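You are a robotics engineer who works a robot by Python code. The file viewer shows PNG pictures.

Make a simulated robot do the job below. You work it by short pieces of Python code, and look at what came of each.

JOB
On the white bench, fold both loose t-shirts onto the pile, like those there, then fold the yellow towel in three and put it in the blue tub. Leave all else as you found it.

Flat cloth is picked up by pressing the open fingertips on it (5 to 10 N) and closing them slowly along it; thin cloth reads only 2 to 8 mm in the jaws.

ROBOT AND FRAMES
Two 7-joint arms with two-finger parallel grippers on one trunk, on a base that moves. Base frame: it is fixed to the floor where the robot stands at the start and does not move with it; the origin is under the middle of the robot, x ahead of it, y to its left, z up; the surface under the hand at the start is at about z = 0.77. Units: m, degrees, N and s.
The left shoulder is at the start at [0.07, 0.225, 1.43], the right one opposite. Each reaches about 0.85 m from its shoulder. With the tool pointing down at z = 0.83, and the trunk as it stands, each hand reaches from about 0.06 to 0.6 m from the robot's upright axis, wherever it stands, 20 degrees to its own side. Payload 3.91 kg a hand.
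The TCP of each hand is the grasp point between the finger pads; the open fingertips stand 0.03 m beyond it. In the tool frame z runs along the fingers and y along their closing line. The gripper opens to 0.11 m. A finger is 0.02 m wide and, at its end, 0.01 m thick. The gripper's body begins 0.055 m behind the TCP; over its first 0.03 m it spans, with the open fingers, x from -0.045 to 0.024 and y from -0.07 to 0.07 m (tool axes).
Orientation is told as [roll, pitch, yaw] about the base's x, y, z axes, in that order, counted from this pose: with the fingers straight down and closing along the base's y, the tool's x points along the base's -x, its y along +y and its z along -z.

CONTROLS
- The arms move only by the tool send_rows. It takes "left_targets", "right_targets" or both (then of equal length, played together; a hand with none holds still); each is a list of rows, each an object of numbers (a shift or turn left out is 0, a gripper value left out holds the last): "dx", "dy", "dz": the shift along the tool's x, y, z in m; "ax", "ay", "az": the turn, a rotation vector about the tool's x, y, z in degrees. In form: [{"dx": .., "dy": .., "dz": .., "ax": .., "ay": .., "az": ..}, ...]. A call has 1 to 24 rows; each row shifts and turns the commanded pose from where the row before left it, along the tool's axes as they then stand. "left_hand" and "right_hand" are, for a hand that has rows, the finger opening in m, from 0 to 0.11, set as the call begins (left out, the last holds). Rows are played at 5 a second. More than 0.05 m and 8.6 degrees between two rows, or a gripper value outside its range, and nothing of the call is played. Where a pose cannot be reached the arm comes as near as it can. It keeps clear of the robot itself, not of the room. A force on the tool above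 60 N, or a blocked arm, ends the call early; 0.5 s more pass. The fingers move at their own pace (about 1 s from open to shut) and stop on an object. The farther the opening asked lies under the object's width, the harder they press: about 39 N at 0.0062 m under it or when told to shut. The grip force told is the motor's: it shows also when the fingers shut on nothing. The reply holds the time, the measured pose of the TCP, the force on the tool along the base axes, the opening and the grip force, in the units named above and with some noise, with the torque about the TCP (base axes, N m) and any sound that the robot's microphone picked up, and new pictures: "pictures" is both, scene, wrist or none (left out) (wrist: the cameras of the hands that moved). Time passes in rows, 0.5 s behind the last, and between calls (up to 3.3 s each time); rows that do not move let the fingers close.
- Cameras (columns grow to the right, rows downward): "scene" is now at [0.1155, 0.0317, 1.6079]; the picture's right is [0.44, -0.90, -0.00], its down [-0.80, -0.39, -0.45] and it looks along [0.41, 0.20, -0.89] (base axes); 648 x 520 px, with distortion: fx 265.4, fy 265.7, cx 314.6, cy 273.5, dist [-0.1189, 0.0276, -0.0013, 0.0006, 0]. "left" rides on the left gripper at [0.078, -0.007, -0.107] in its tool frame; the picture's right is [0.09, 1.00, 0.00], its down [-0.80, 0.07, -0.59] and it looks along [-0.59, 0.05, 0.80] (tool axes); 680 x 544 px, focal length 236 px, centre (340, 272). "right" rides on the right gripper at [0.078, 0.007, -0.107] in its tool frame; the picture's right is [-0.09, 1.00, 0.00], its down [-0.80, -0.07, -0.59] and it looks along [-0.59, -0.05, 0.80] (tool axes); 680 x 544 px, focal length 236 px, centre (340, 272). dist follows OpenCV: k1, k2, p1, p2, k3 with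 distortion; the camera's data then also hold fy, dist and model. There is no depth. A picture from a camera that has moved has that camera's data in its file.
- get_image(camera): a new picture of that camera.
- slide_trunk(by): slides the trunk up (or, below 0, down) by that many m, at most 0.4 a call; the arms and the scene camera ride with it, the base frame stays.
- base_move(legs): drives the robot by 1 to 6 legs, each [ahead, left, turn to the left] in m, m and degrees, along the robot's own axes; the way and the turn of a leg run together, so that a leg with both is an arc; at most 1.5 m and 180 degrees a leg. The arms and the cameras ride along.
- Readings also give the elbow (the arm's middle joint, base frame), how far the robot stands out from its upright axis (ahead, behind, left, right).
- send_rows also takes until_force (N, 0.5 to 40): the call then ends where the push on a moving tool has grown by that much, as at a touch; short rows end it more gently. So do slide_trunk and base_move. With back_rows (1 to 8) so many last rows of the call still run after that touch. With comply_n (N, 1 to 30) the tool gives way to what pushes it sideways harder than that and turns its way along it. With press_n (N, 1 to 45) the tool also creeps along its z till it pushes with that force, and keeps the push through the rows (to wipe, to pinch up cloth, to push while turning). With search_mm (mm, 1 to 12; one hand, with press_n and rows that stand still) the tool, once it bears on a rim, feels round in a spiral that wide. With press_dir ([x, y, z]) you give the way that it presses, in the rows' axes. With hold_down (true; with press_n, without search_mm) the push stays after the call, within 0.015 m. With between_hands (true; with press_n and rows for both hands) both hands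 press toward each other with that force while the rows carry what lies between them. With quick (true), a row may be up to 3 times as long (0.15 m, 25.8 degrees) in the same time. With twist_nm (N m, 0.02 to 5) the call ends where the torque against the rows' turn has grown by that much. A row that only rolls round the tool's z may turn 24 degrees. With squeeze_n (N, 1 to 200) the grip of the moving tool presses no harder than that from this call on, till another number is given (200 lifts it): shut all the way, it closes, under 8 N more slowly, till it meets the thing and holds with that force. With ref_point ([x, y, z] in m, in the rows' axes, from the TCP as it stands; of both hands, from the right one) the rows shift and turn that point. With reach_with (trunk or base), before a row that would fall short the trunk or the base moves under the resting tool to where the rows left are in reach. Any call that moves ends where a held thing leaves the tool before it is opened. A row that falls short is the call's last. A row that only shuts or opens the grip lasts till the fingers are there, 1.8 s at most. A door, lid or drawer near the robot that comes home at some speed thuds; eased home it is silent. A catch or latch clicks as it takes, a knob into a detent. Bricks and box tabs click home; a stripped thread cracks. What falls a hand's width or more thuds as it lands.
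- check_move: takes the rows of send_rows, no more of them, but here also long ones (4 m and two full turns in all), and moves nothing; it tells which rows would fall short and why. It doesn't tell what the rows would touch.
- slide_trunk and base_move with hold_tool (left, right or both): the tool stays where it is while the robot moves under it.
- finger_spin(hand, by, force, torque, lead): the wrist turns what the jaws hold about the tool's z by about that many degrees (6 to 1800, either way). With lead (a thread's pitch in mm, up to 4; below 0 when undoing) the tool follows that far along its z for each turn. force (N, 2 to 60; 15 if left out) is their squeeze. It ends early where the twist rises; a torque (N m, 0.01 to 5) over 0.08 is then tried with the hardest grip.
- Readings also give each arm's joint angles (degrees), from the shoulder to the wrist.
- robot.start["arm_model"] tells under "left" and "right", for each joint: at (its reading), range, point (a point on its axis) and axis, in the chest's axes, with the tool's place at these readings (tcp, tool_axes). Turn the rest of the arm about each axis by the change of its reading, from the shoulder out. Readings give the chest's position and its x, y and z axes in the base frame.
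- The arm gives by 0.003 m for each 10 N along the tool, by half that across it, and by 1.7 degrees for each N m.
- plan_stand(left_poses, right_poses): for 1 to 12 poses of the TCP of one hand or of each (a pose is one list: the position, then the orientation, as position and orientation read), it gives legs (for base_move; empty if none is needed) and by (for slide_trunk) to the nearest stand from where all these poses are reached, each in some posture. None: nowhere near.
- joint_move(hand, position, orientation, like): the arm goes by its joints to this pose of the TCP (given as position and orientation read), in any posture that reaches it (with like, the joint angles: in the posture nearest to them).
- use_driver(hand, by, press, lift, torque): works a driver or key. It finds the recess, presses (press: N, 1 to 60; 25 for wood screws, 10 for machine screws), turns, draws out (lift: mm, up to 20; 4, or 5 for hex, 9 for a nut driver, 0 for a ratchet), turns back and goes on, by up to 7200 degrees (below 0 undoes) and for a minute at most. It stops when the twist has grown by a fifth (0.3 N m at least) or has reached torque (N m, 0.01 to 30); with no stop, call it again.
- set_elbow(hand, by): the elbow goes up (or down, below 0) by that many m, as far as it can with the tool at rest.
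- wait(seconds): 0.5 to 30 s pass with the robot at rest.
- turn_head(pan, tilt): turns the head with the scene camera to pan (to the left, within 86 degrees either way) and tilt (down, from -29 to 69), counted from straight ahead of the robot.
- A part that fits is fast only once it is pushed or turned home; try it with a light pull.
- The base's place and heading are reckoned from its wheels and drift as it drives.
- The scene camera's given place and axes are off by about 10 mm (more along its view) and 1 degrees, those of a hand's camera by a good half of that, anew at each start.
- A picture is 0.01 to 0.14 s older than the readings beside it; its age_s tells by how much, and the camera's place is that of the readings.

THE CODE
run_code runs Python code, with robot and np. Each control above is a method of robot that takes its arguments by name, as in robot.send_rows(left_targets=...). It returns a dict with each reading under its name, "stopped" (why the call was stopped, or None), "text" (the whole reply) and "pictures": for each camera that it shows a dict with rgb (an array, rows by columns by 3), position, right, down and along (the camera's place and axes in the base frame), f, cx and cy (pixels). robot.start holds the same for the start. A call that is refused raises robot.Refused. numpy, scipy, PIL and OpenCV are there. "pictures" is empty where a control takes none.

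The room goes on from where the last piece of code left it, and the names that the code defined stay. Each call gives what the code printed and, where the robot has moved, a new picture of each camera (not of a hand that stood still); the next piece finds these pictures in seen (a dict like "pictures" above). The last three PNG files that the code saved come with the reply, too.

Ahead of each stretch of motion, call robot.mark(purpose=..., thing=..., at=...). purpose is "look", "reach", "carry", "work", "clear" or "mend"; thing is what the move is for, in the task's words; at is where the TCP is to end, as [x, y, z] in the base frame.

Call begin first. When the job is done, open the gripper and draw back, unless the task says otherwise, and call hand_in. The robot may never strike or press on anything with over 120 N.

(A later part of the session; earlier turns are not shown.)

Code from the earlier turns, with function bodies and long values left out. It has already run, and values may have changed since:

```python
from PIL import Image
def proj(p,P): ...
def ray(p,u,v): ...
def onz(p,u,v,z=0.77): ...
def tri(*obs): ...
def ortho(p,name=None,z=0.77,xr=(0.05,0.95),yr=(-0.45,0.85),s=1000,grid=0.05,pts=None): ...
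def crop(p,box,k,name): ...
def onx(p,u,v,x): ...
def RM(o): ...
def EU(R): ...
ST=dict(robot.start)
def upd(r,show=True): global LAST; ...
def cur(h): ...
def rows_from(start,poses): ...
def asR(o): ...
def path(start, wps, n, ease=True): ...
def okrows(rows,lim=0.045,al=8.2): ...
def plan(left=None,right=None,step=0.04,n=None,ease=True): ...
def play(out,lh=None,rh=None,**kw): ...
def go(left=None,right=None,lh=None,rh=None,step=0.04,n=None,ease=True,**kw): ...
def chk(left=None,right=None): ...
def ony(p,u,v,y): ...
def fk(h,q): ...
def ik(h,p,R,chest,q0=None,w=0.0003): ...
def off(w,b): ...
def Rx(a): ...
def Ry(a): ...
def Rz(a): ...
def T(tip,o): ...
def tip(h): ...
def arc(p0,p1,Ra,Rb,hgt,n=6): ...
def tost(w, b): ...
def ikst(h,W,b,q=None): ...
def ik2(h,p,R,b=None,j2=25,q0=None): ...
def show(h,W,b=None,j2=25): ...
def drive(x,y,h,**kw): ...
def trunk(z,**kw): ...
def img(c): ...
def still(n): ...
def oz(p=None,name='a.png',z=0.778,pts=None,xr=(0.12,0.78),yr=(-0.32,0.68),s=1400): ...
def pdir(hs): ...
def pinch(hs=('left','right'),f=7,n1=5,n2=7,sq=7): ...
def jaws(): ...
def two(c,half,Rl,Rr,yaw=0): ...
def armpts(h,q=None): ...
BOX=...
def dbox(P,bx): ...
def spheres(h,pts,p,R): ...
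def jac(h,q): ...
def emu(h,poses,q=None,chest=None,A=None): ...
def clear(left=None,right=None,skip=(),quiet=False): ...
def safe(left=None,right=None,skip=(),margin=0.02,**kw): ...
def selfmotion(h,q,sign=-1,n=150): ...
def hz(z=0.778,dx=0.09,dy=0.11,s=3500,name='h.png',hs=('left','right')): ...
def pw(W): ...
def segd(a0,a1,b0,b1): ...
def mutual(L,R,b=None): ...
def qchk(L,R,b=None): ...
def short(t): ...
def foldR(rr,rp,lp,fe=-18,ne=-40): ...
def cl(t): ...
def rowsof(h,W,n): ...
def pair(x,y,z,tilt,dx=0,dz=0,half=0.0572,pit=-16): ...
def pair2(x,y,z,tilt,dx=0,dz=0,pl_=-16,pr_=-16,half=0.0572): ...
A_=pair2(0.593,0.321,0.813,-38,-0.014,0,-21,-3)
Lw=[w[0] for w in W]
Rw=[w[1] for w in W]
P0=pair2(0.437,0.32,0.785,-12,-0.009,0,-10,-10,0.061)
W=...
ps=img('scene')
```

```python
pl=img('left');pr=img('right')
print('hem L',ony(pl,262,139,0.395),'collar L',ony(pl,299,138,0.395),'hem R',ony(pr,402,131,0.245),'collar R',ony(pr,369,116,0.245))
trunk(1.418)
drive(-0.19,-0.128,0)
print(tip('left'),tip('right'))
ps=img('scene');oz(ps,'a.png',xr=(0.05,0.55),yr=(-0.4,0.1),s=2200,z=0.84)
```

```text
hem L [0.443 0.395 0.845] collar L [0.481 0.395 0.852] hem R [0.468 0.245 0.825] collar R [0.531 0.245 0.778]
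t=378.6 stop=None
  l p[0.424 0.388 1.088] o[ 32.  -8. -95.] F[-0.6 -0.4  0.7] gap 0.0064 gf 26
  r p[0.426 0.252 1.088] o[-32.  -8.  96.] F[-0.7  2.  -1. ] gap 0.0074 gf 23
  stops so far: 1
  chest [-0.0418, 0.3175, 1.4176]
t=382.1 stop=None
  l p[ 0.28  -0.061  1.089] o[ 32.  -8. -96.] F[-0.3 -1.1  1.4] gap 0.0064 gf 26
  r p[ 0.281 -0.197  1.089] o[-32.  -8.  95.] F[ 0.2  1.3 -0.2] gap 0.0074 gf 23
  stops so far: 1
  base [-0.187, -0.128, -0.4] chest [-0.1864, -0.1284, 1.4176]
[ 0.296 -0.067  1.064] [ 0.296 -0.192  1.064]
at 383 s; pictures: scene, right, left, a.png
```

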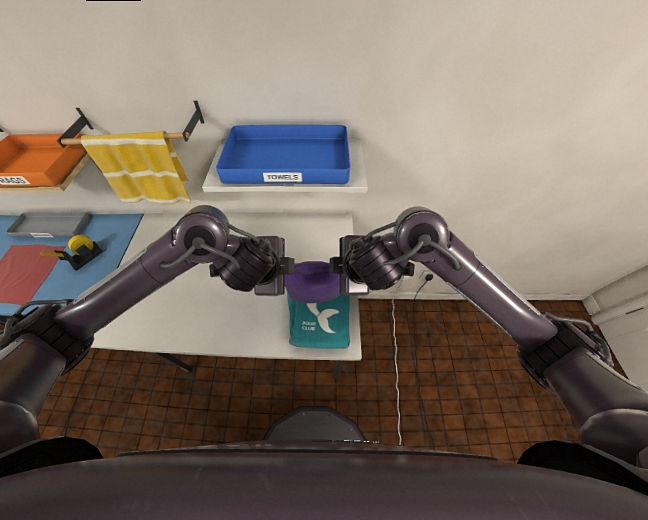

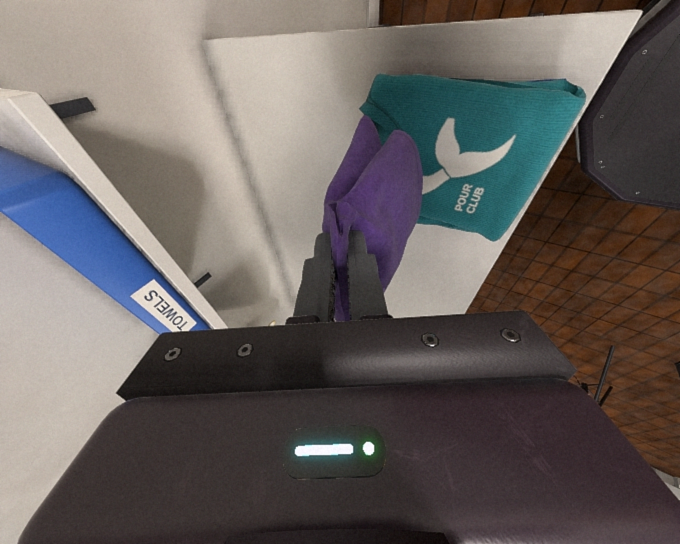

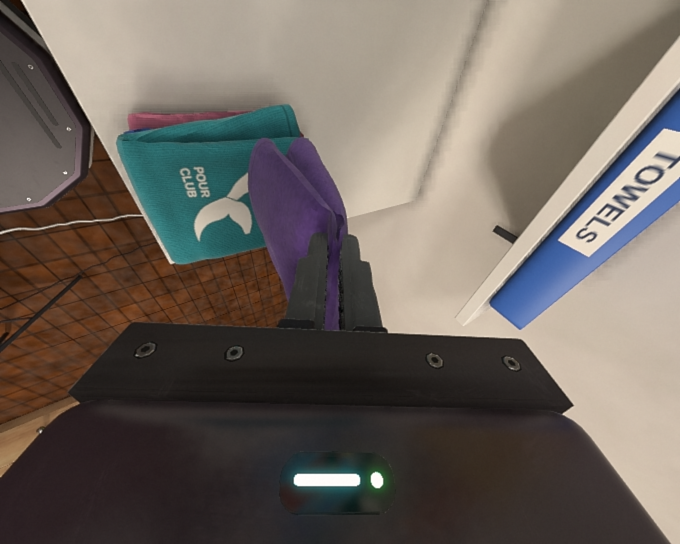

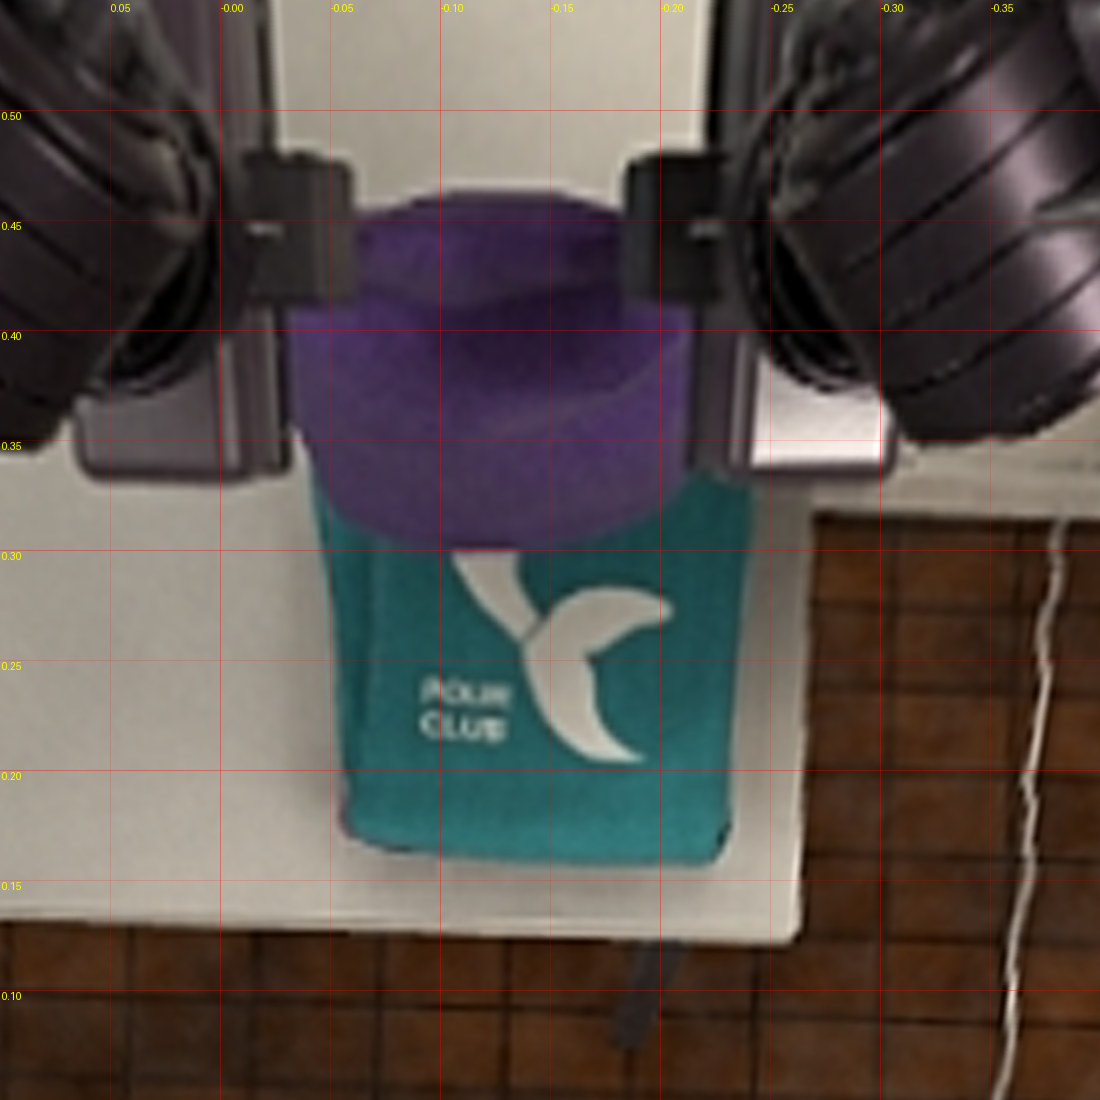

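```python
pl=img('left');pr=img('right')
o=Image.new('RGB',(1700,1000))
o.paste(Image.fromarray(pl['rgb']).crop((100,80,370,290)).resize((810,630),Image.LANCZOS),(0,0));o.paste(Image.fromarray(pr['rgb']).crop((320,50,600,260)).resize((840,630),Image.LANCZOS),(840,0));o.crop((0,0,1700,630)).save('h.png')
for n_,a,b in[('nearL',(119,139),(497,240)),('nearR',(176,263),(584,94)),('tail',(197,240),(516,135)),('fluke',(246,234),(453,118))]:
    print(n_,tri((pl,*a),(pr,*b)))
print('farL',onz(pl,290,106,0.83),'farR',onz(pr,377,75,0.835),'collarR',onz(pr,360,109,0.85),'red nearL',onz(pl,128,115,0.785))
```

```text
nearL (array([ 0.181, -0.062,  0.834]), [0.0049, 0.0049])
nearR (array([ 0.17 , -0.23 ,  0.833]), [0.0062, 0.0062])
tail (array([ 0.208, -0.196,  0.839]), [0.006, 0.006])
fluke (array([ 0.275, -0.208,  0.838]), [0.0052, 0.0052])
farL [ 0.36  -0.042  0.83 ] farR [ 0.375 -0.247  0.835] collarR [ 0.39  -0.216  0.85 ] red nearL [ 0.188 -0.054  0.785]
at 383 s; pictures: h.png
```

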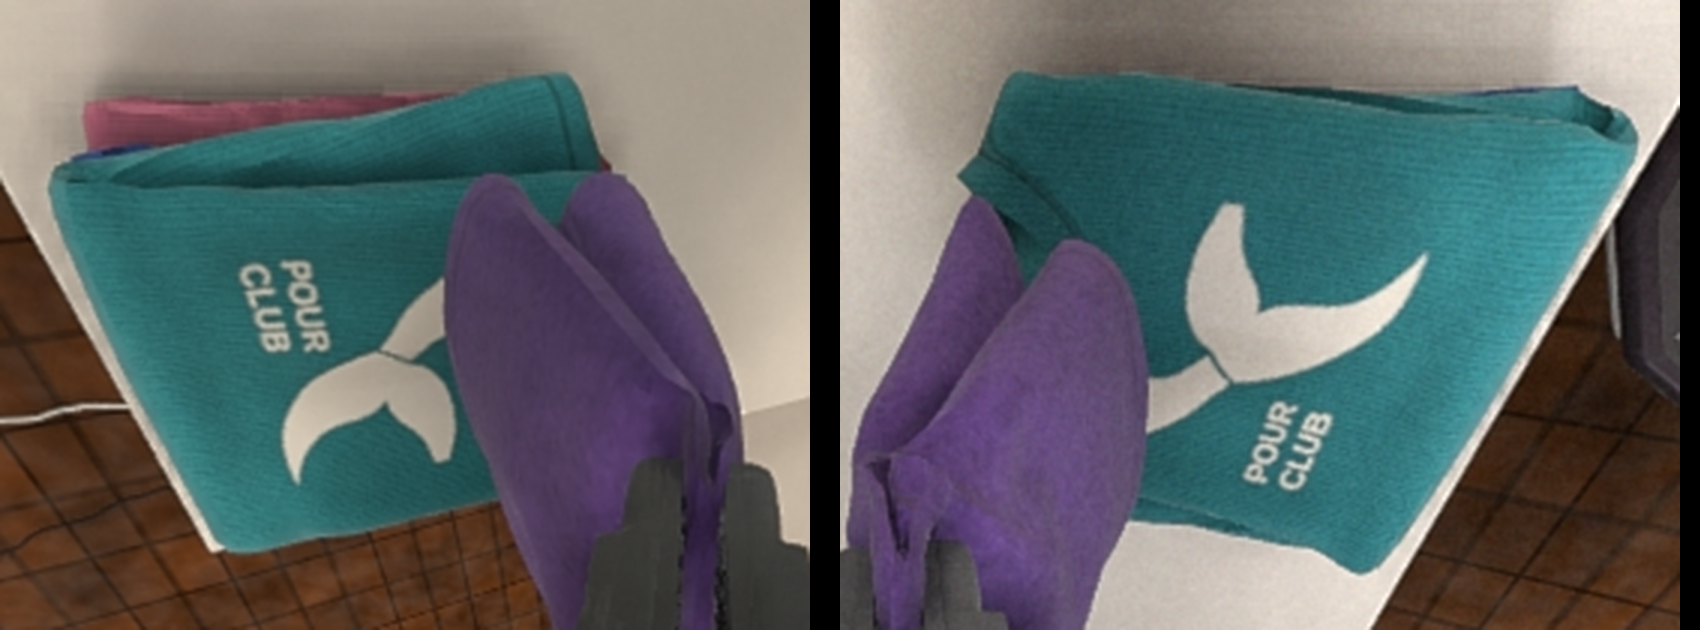

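```python
robot.mark(purpose='carry',thing='folded purple t-shirt onto the pile',at=[0.185,-0.144,0.88])
yc=-0.144
W=[pair2(x,yc,z,t,0.003,0,-10,-10,0.0625) for x,z,t in[(0.355,1.055,-34),(0.381,1.018,-38),(0.356,0.978,-42),(0.298,0.932,-50)]]
r=safe([w[0] for w in W],[w[1] for w in W],n=14,lh=0.0,rh=0.0,squeeze_n=28)
ps=img('scene');oz(ps,'a.png',xr=(0.05,0.55),yr=(-0.4,0.1),s=2200,z=0.85)
```

```text
clear left {} q end [  45.   37. -106.  101.   28.  -53.  -12.]
 clear right {} q end [ 34.  42. -93. 103.  27. -47. -23.]
t=385.8 stop=None
  l p[ 0.277 -0.076  0.951] o[ 50.  -6. -98.] F[ 0.3 -1.2  0.9] gap 0.0062 gf 25
  r p[ 0.274 -0.211  0.951] o[-50.  -6.  98.] F[ 0.4  0.7 -0.6] gap 0.0074 gf 22
  left joints allow a turn about the tool's z of: [220.0, -270.0] | right joints allow a turn about the tool's z of: [260.0, -210.0] | stops so far: 1
at 386 s; pictures: scene, right, left, a.png
```

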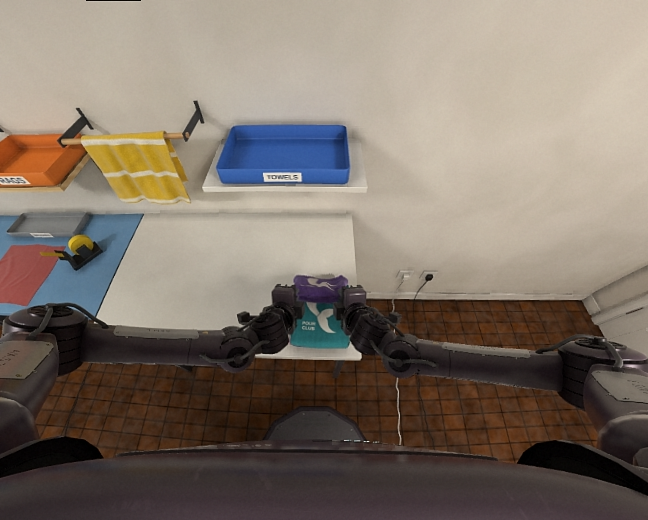

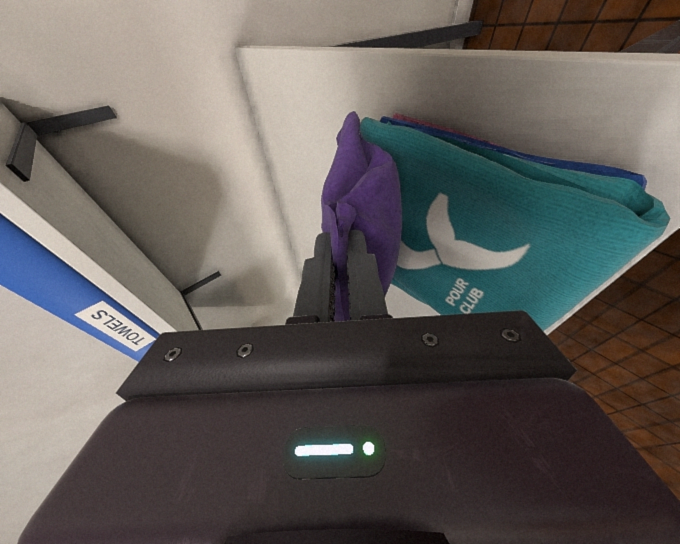

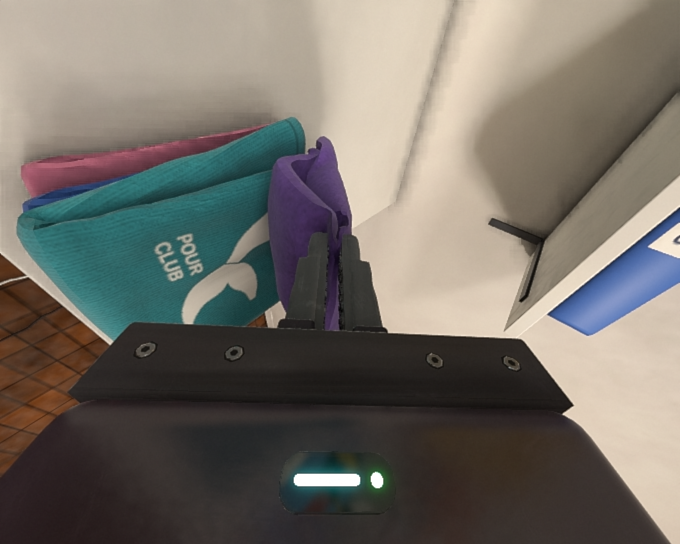

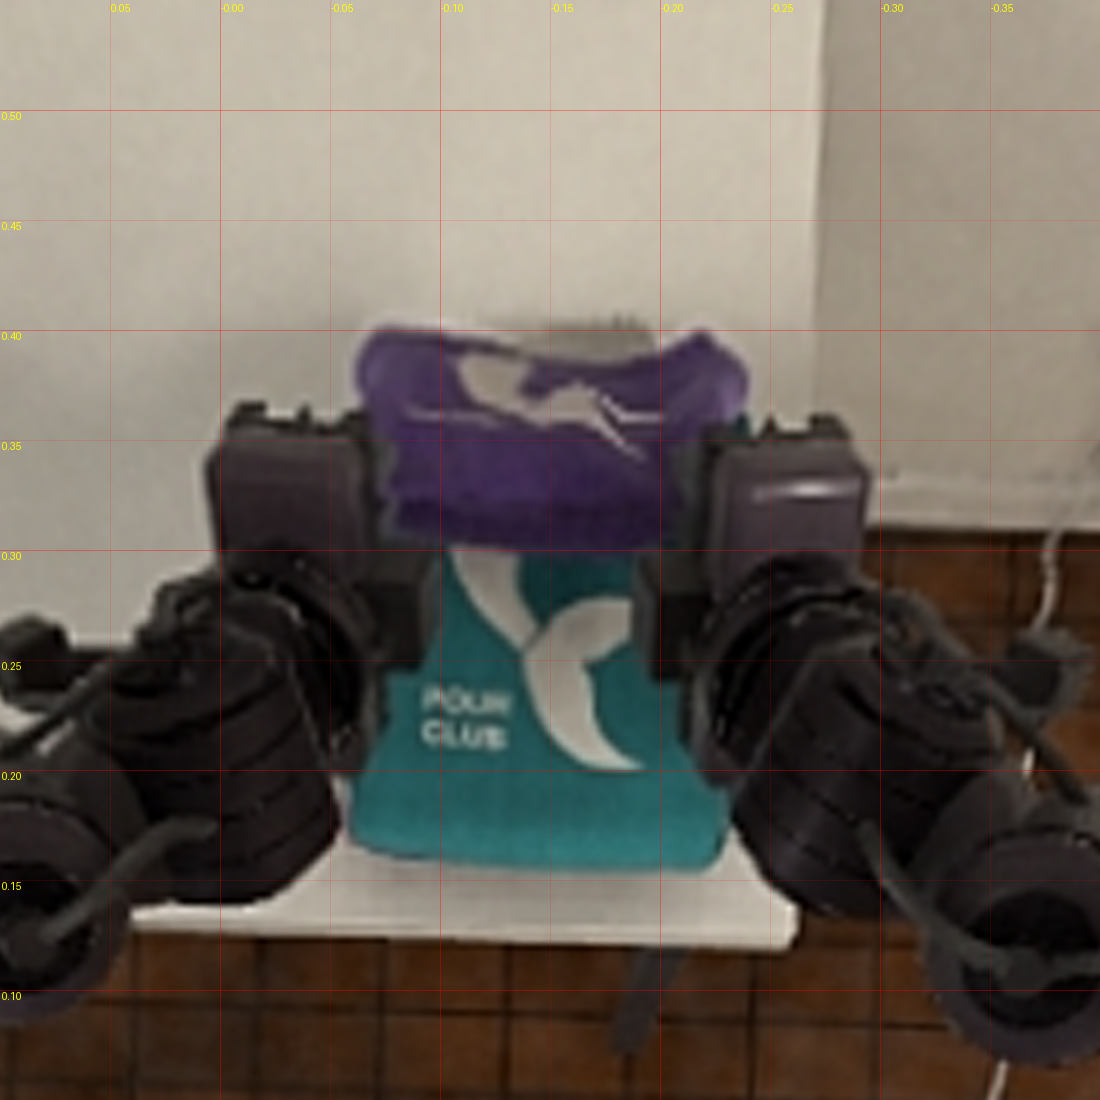

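```python
pl=img('left');pr=img('right')
o=Image.new('RGB',(1700,850))
o.paste(Image.fromarray(pl['rgb']).crop((230,100,400,270)).resize((850,850),Image.LANCZOS),(0,0));o.paste(Image.fromarray(pr['rgb']).crop((280,90,450,260)).resize((850,850),Image.LANCZOS),(850,0));o.save('h.png')
print(ony(pl,323,137,-0.065),ony(pl,277,157,-0.065),ony(pl,312,150,-0.065),ony(pr,354,112,-0.232),ony(pr,370,143,-0.225))
```

```text
[ 0.404 -0.065  0.815] [ 0.332 -0.065  0.829] [ 0.369 -0.065  0.835] [ 0.443 -0.232  0.779] [ 0.37  -0.225  0.827]
at 386 s; pictures: h.png
```

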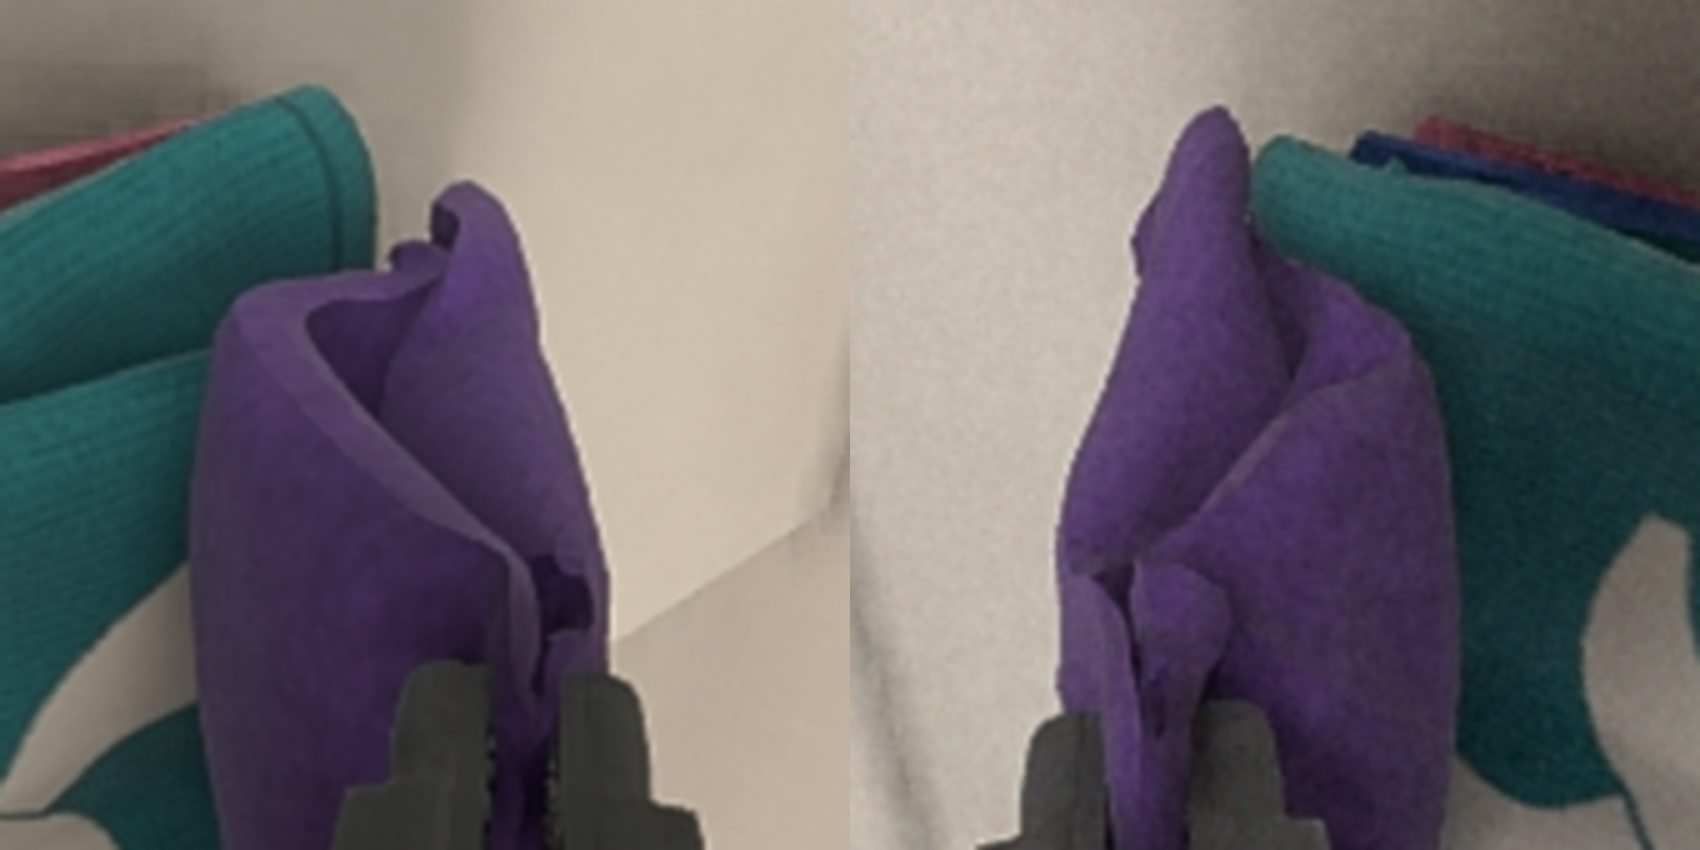

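```python
W=[pair2(x,yc,z,t,0.004,0,-10,-10,0.0625) for x,z,t in[(0.25,0.897,-56),(0.224,0.877,-60),(0.210,0.867,-64)]]
r=safe([w[0] for w in W],[w[1] for w in W],n=9,lh=0.0,rh=0.0,squeeze_n=28,skip=('pile',))
ps=img('scene');oz(ps,'a.png',xr=(0.05,0.55),yr=(-0.4,0.1),s=2200,z=0.86)
pl=img('left');pr=img('right')
o=Image.new('RGB',(1700,850))
o.paste(Image.fromarray(pl['rgb']).crop((200,60,480,340)).resize((850,850),Image.LANCZOS),(0,0));o.paste(Image.fromarray(pr['rgb']).crop((200,60,480,340)).resize((850,850),Image.LANCZOS),(850,0));o.save('h.png')
```

```text
clear left {} q end [  32.   22. -126.   80.   74.  -43.  -30.]
 clear right {} q end [  20.   31. -107.   84.   67.  -29.  -38.]
t=388.4 stop=None
  l p[ 0.185 -0.076  0.88 ] o[ 64.  -4. -99.] F[-0.7  0.1  2.3] gap 0.0062 gf 26
  r p[ 0.182 -0.212  0.88 ] o[-64.  -4.  99.] F[1.7 1.5 0.8] gap 0.0074 gf 22
  left joints allow a turn about the tool's z of: [150.0, -270.0] | right joints allow a turn about the tool's z of: [270.0, -150.0] | stops so far: 1
at 388 s; pictures: scene, right, left, a.png, h.png
```

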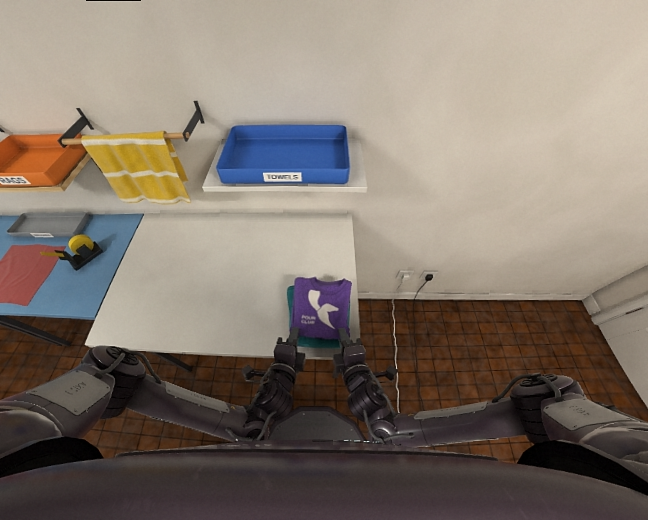

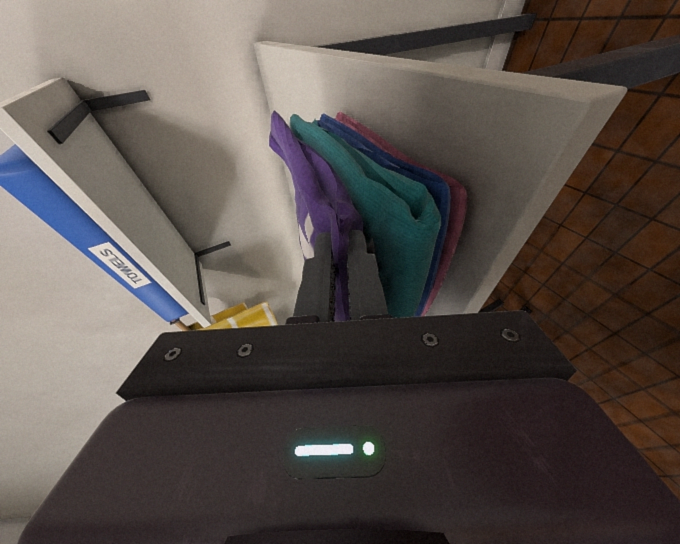

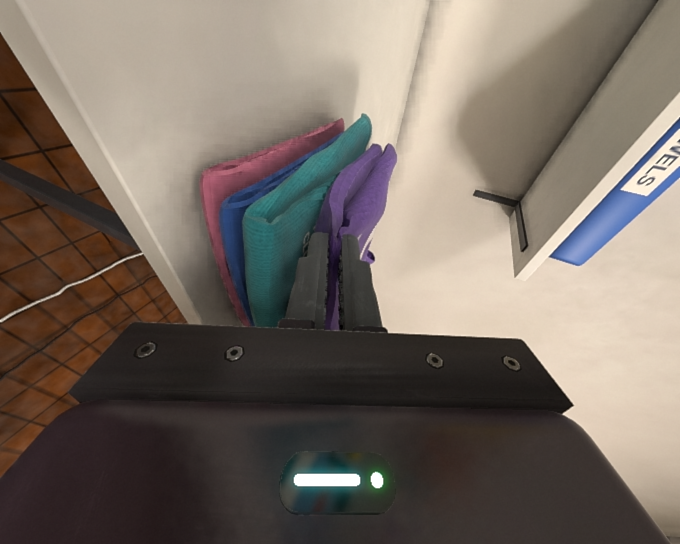

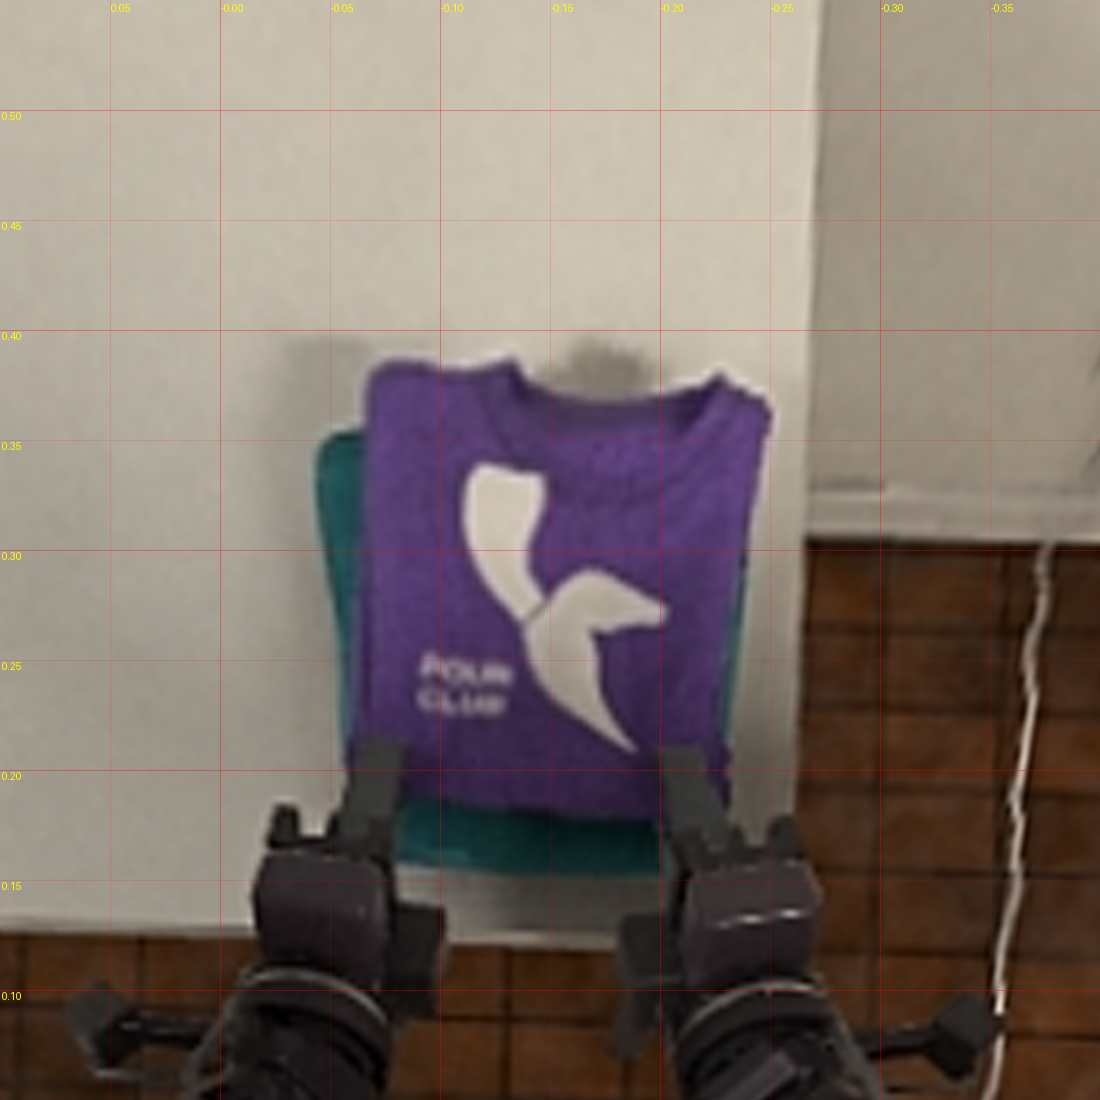

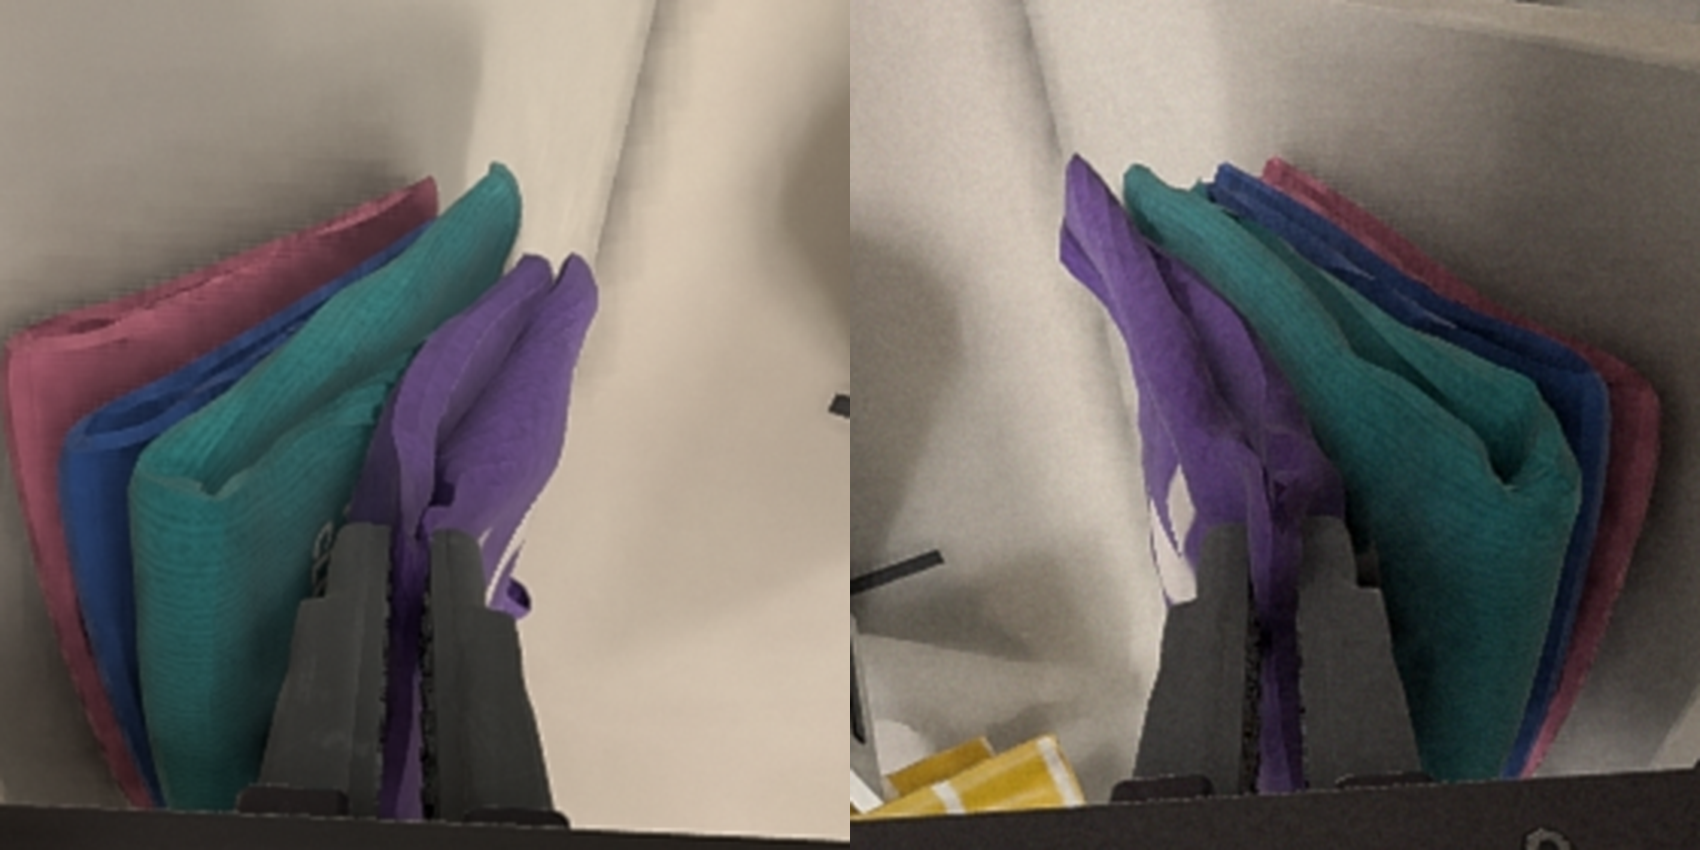

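```python
robot.mark(purpose='clear',thing='purple t-shirt on the pile',at=[0.15,-0.144,0.97])
A_=pair2(0.206,yc+0.003,0.864,-64,0.002,0,-10,-10,0.0635)
r=go([A_[0]],[A_[1]],n=3,lh=0.0,rh=0.0,squeeze_n=28)
upd(robot.send_rows(left_targets=still(1),right_targets=still(1),left_hand=0.027,right_hand=0.027),show=False)
W=[pair2(0.195,yc+0.003,0.869,-64,0.002,0,-10,-10,0.088),pair2(0.18,yc+0.003,0.878,-65,0,0,-10,-10,0.112),pair2(0.19,yc+0.003,0.92,-70,0,0,-9,-9,0.12),pair2(0.25,yc+0.008,0.975,-82,0,0,-7,-7,0.115)]
r=safe([w[0] for w in W],[w[1] for w in W],n=12,lh=0.027,rh=0.027,skip=('pile',))
ps=img('scene');oz(ps,'a.png',xr=(0.05,0.55),yr=(-0.4,0.1),s=2200,z=0.86)
```

```text
t=389.6 stop=None
  l p[ 0.181 -0.072  0.877] o[ 64.  -5. -99.] F[-0.6 -1.2  2.6] gap 0.0062 gf 25
  r p[ 0.179 -0.209  0.877] o[-64.  -4.  99.] F[1.2 0.5 1.2] gap 0.0074 gf 22
  left joints allow a turn about the tool's z of: [150.0, -270.0] | right joints allow a turn about the tool's z of: [270.0, -150.0] | stops so far: 1
 clear left {} q end [  24.   34. -108.   91.   84.  -22.  -50.]
 clear right {} q end [  24.   36. -107.   92.   82.  -20.  -49.]
t=393.5 stop=None
  l p[ 0.221 -0.018  0.98 ] o[ 82.  -1. -97.] F[ 0.1  0.1 -0.2] gap 0.0272 gf 0
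  r p[ 0.221 -0.255  0.98 ] o[-82.  -1.  97.] F[-1.8  0.1  0.2] gap 0.0274 gf 0
  left joints allow a turn about the tool's z of: [120.0, -270.0] | right joints allow a turn about the tool's z of: [270.0, -120.0] | stops so far: 1
at 393 s; pictures: scene, right, left, a.png
```

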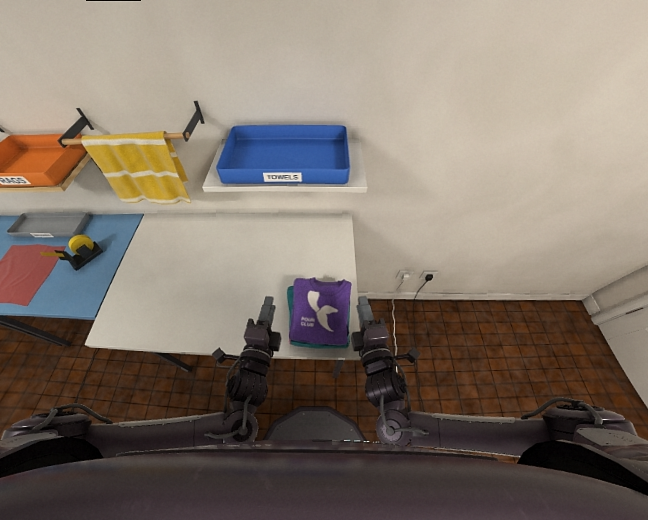

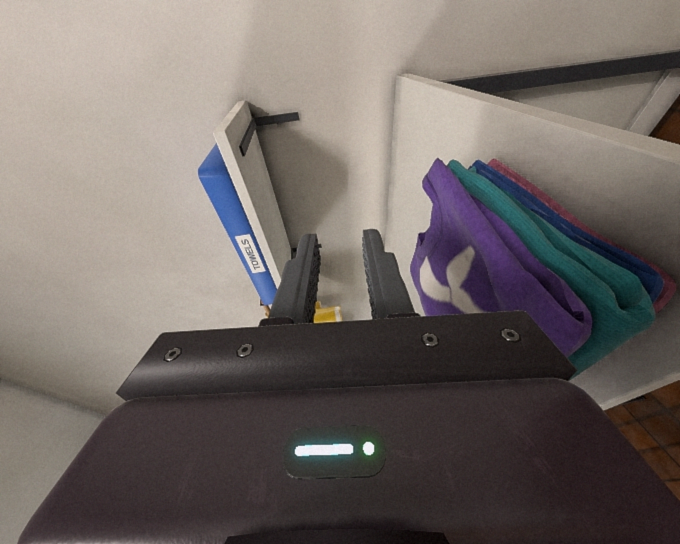

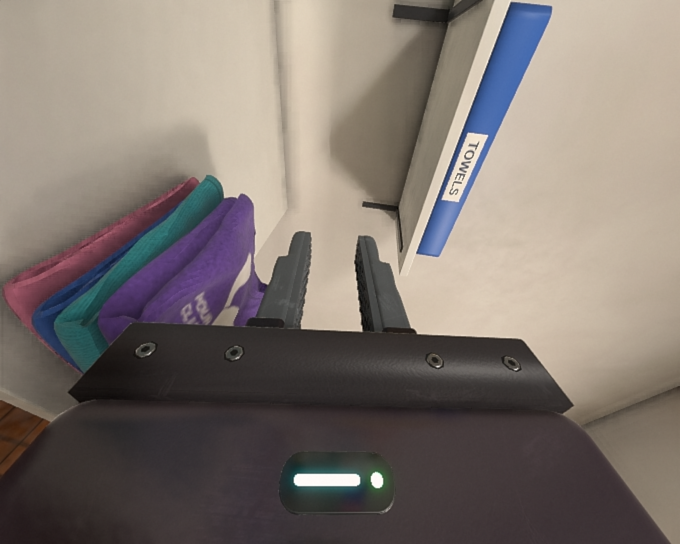

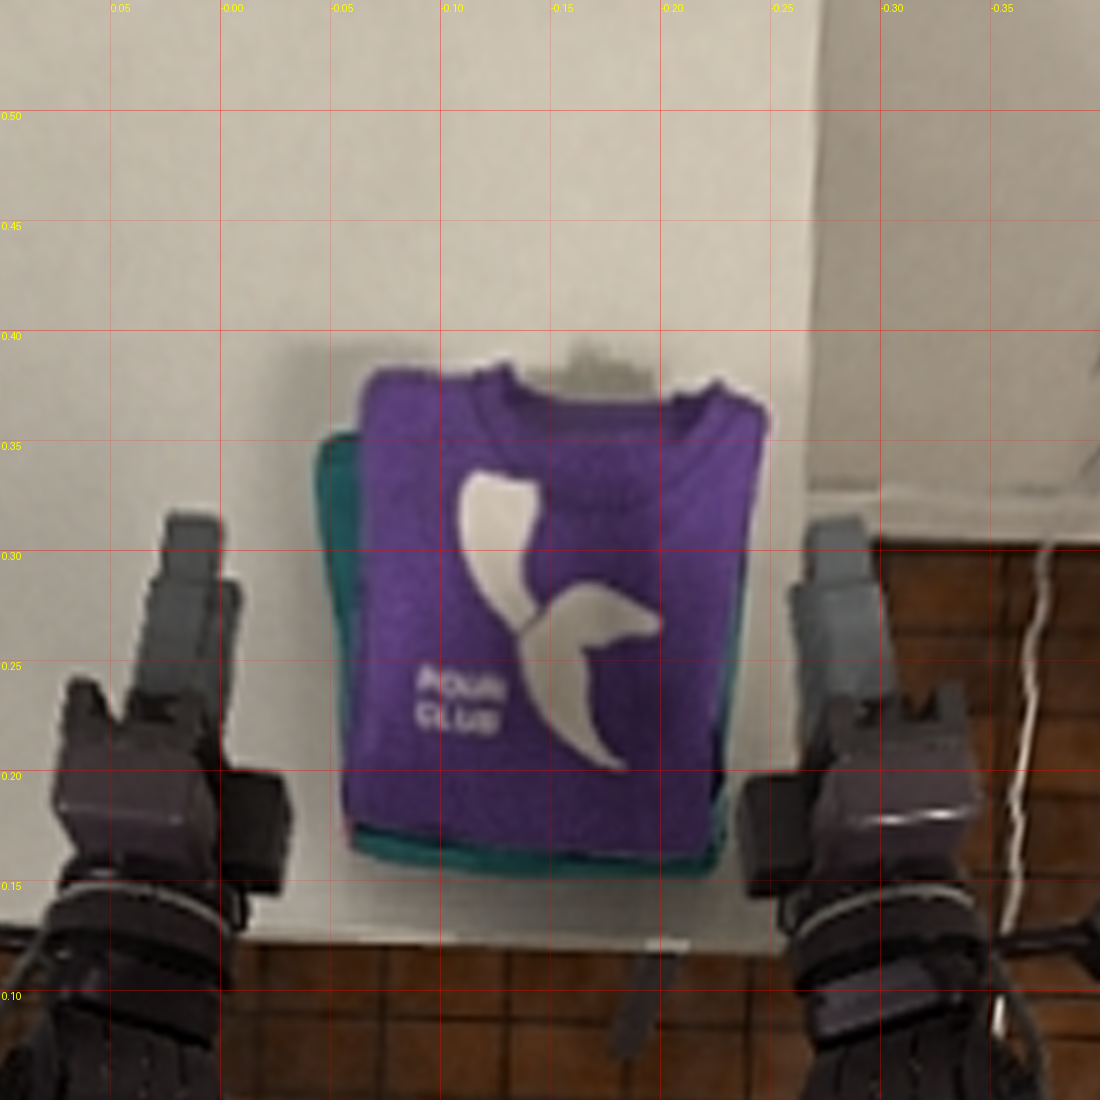

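```python
BOX['pile']=([0.165,-0.255,0.77],[0.41,-0.03,0.885])
for ch in(1.42,1.34,1.25):
  for bx in(-0.04,-0.12):
    for pit in(0,-12):
      W=[pair2(0.50,0.425,0.98,-100,0,0,pit,pit,0.11),pair2(0.60,0.425,0.98,-115,0,0,pit,pit,0.11),pair2(0.65,0.425,1.003,-117,0,0,pit,pit,0.11)]
      print(ch,bx,pit,cl(qchk([w[0] for w in W],[w[1] for w in W],(bx,0.425,0,ch))))
      if pit==0:show('left',[W[-1][0]],(bx,0.425,0,ch))
```

```text
1.42 -0.04 0 left hand would fall short: row 2, 3 (row 2: the arm would meet the robot's body; short by 0.046 m and 7.0 degrees | right hand would fall short: row 2, 3 (row 2: the arm would meet the robot's body; short by 0.034 m and 5.0 degrees
l [  36.  -10.    2.    7.   -0.   73. -100.] 0.0161 elbow [0.217 0.599 1.192] wrist [0.443 0.538 0.918]
1.42 -0.04 -12 left hand would fall short: row 3 (row 3: the arm is stretched; short by 0.034 m and 1.0 degrees | right hand would fall short: row 3 (row 3: joint 4 at its end (1 is at the shoulder); short by 0.035 m and 1.0 degrees
1.42 -0.12 0 left hand would fall short: row 2, 3 (row 2: the arm would meet the robot's body; short by 0.08 m and 12.0 degrees | right hand would fall short: row 2, 3 (row 2: the arm would meet the robot's body; short by 0.068 m and 10.0 degrees
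l [ 41.  -9.   2.   7.  -0.  63. -99.] 0.0616 elbow [0.157 0.603 1.21 ] wrist [0.409 0.547 0.958]
1.42 -0.12 -12 left hand would fall short: row 2, 3 (row 2: the arm is stretched; short by 0.04 m and 6.0 degrees | right hand would fall short: row 2, 3 (row 2: the arm is stretched; short by 0.04 m and 6.0 degrees
1.34 -0.04 0 every row is in reach
l [ 22.  -6. -23.  41.  36.  49. -70.] 0.0 elbow [0.158 0.608 1.073] wrist [0.454 0.535 0.903]
1.34 -0.04 -12 every row is in reach
1.34 -0.12 0 left hand would fall short: row 3 (row 3: the arm is stretched; short by 0.032 m and 1.0 degrees | right hand would fall short: row 3 (row 3: joint 4 at its end (1 is at the shoulder); short by 0.033 m and 1.0 degrees
l [  45.  -10.    3.    7.   -0.   63. -100.] 0.0151 elbow [0.173 0.599 1.147] wrist [0.442 0.538 0.916]
1.34 -0.12 -12 left hand would fall short: row 3 (row 3: the arm is stretched; short by 0.024 m and 1.0 degrees | right hand would fall short: row 3 (row 3: the arm is stretched; short by 0.023 m and 1.0 degrees
1.25 -0.04 0 every row is in reach
l [ 30.  12. -62.  59.  63.  12. -51.] 0.0 elbow [0.185 0.694 0.998] wrist [0.454 0.535 0.903]
1.25 -0.04 -12 every row is in reach
1.25 -0.12 0 every row is in reach
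l [ 37.  -5. -32.  36.  41.  35. -62.] 0.0 elbow [0.139 0.615 1.021] wrist [0.454 0.535 0.903]
1.25 -0.12 -12 every row is in reach
at 393 s; pictures: scene
```

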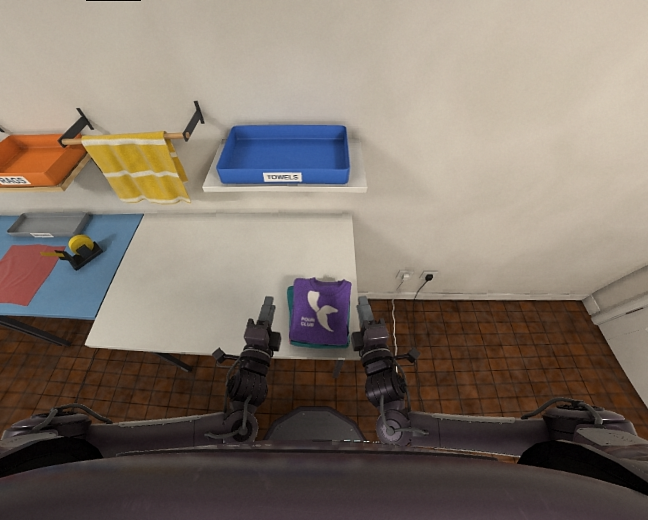

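```python
robot.mark(purpose='reach',thing='yellow towel, lower hem',at=[0.62,0.425,0.99])
drive(-0.042,0.425,0)
trunk(1.32,hold_tool='both')
print(tip('left'),tip('right'),ST['left_joint angles'],ST['right_joint angles'])
ps=img('scene');crop(ps,(200,100,440,290),5,'s.png')
TW0=(img('left'),img('right'),ps)
```

```text
t=397.4 stop=None
  l p[0.372 0.536 0.98 ] o[ 82.  -1. -97.] F[-1.2  0.   2.9] gap 0.0272 gf 0
  r p[0.372 0.299 0.979] o[-82.  -1.  97.] F[-0.8 -0.2  1. ] gap 0.0274 gf 0
  stops so far: 1
  base [-0.0431, 0.4255, -0.4] chest [-0.0375, 0.4265, 1.4177]
t=399.4 stop=None
  l p[0.371 0.536 0.98 ] o[ 82.  -1. -97.] F[-0.6 -0.2  3.7] gap 0.0272 gf 0
  r p[0.371 0.298 0.98 ] o[-82.  -1.  97.] F[-0.9  0.3  0.8] gap 0.0274 gf 0
  stops so far: 1
  chest [-0.038, 0.4257, 1.3226]
[0.401 0.532 0.976] [0.401 0.302 0.976] [8.6, 43.3, -84.0, 116.3, 73.0, -16.2, -70.1] [12.7, 46.4, -88.3, 116.7, 73.8, -17.3, -66.5]
at 399 s; pictures: scene, right, left, s.png
```

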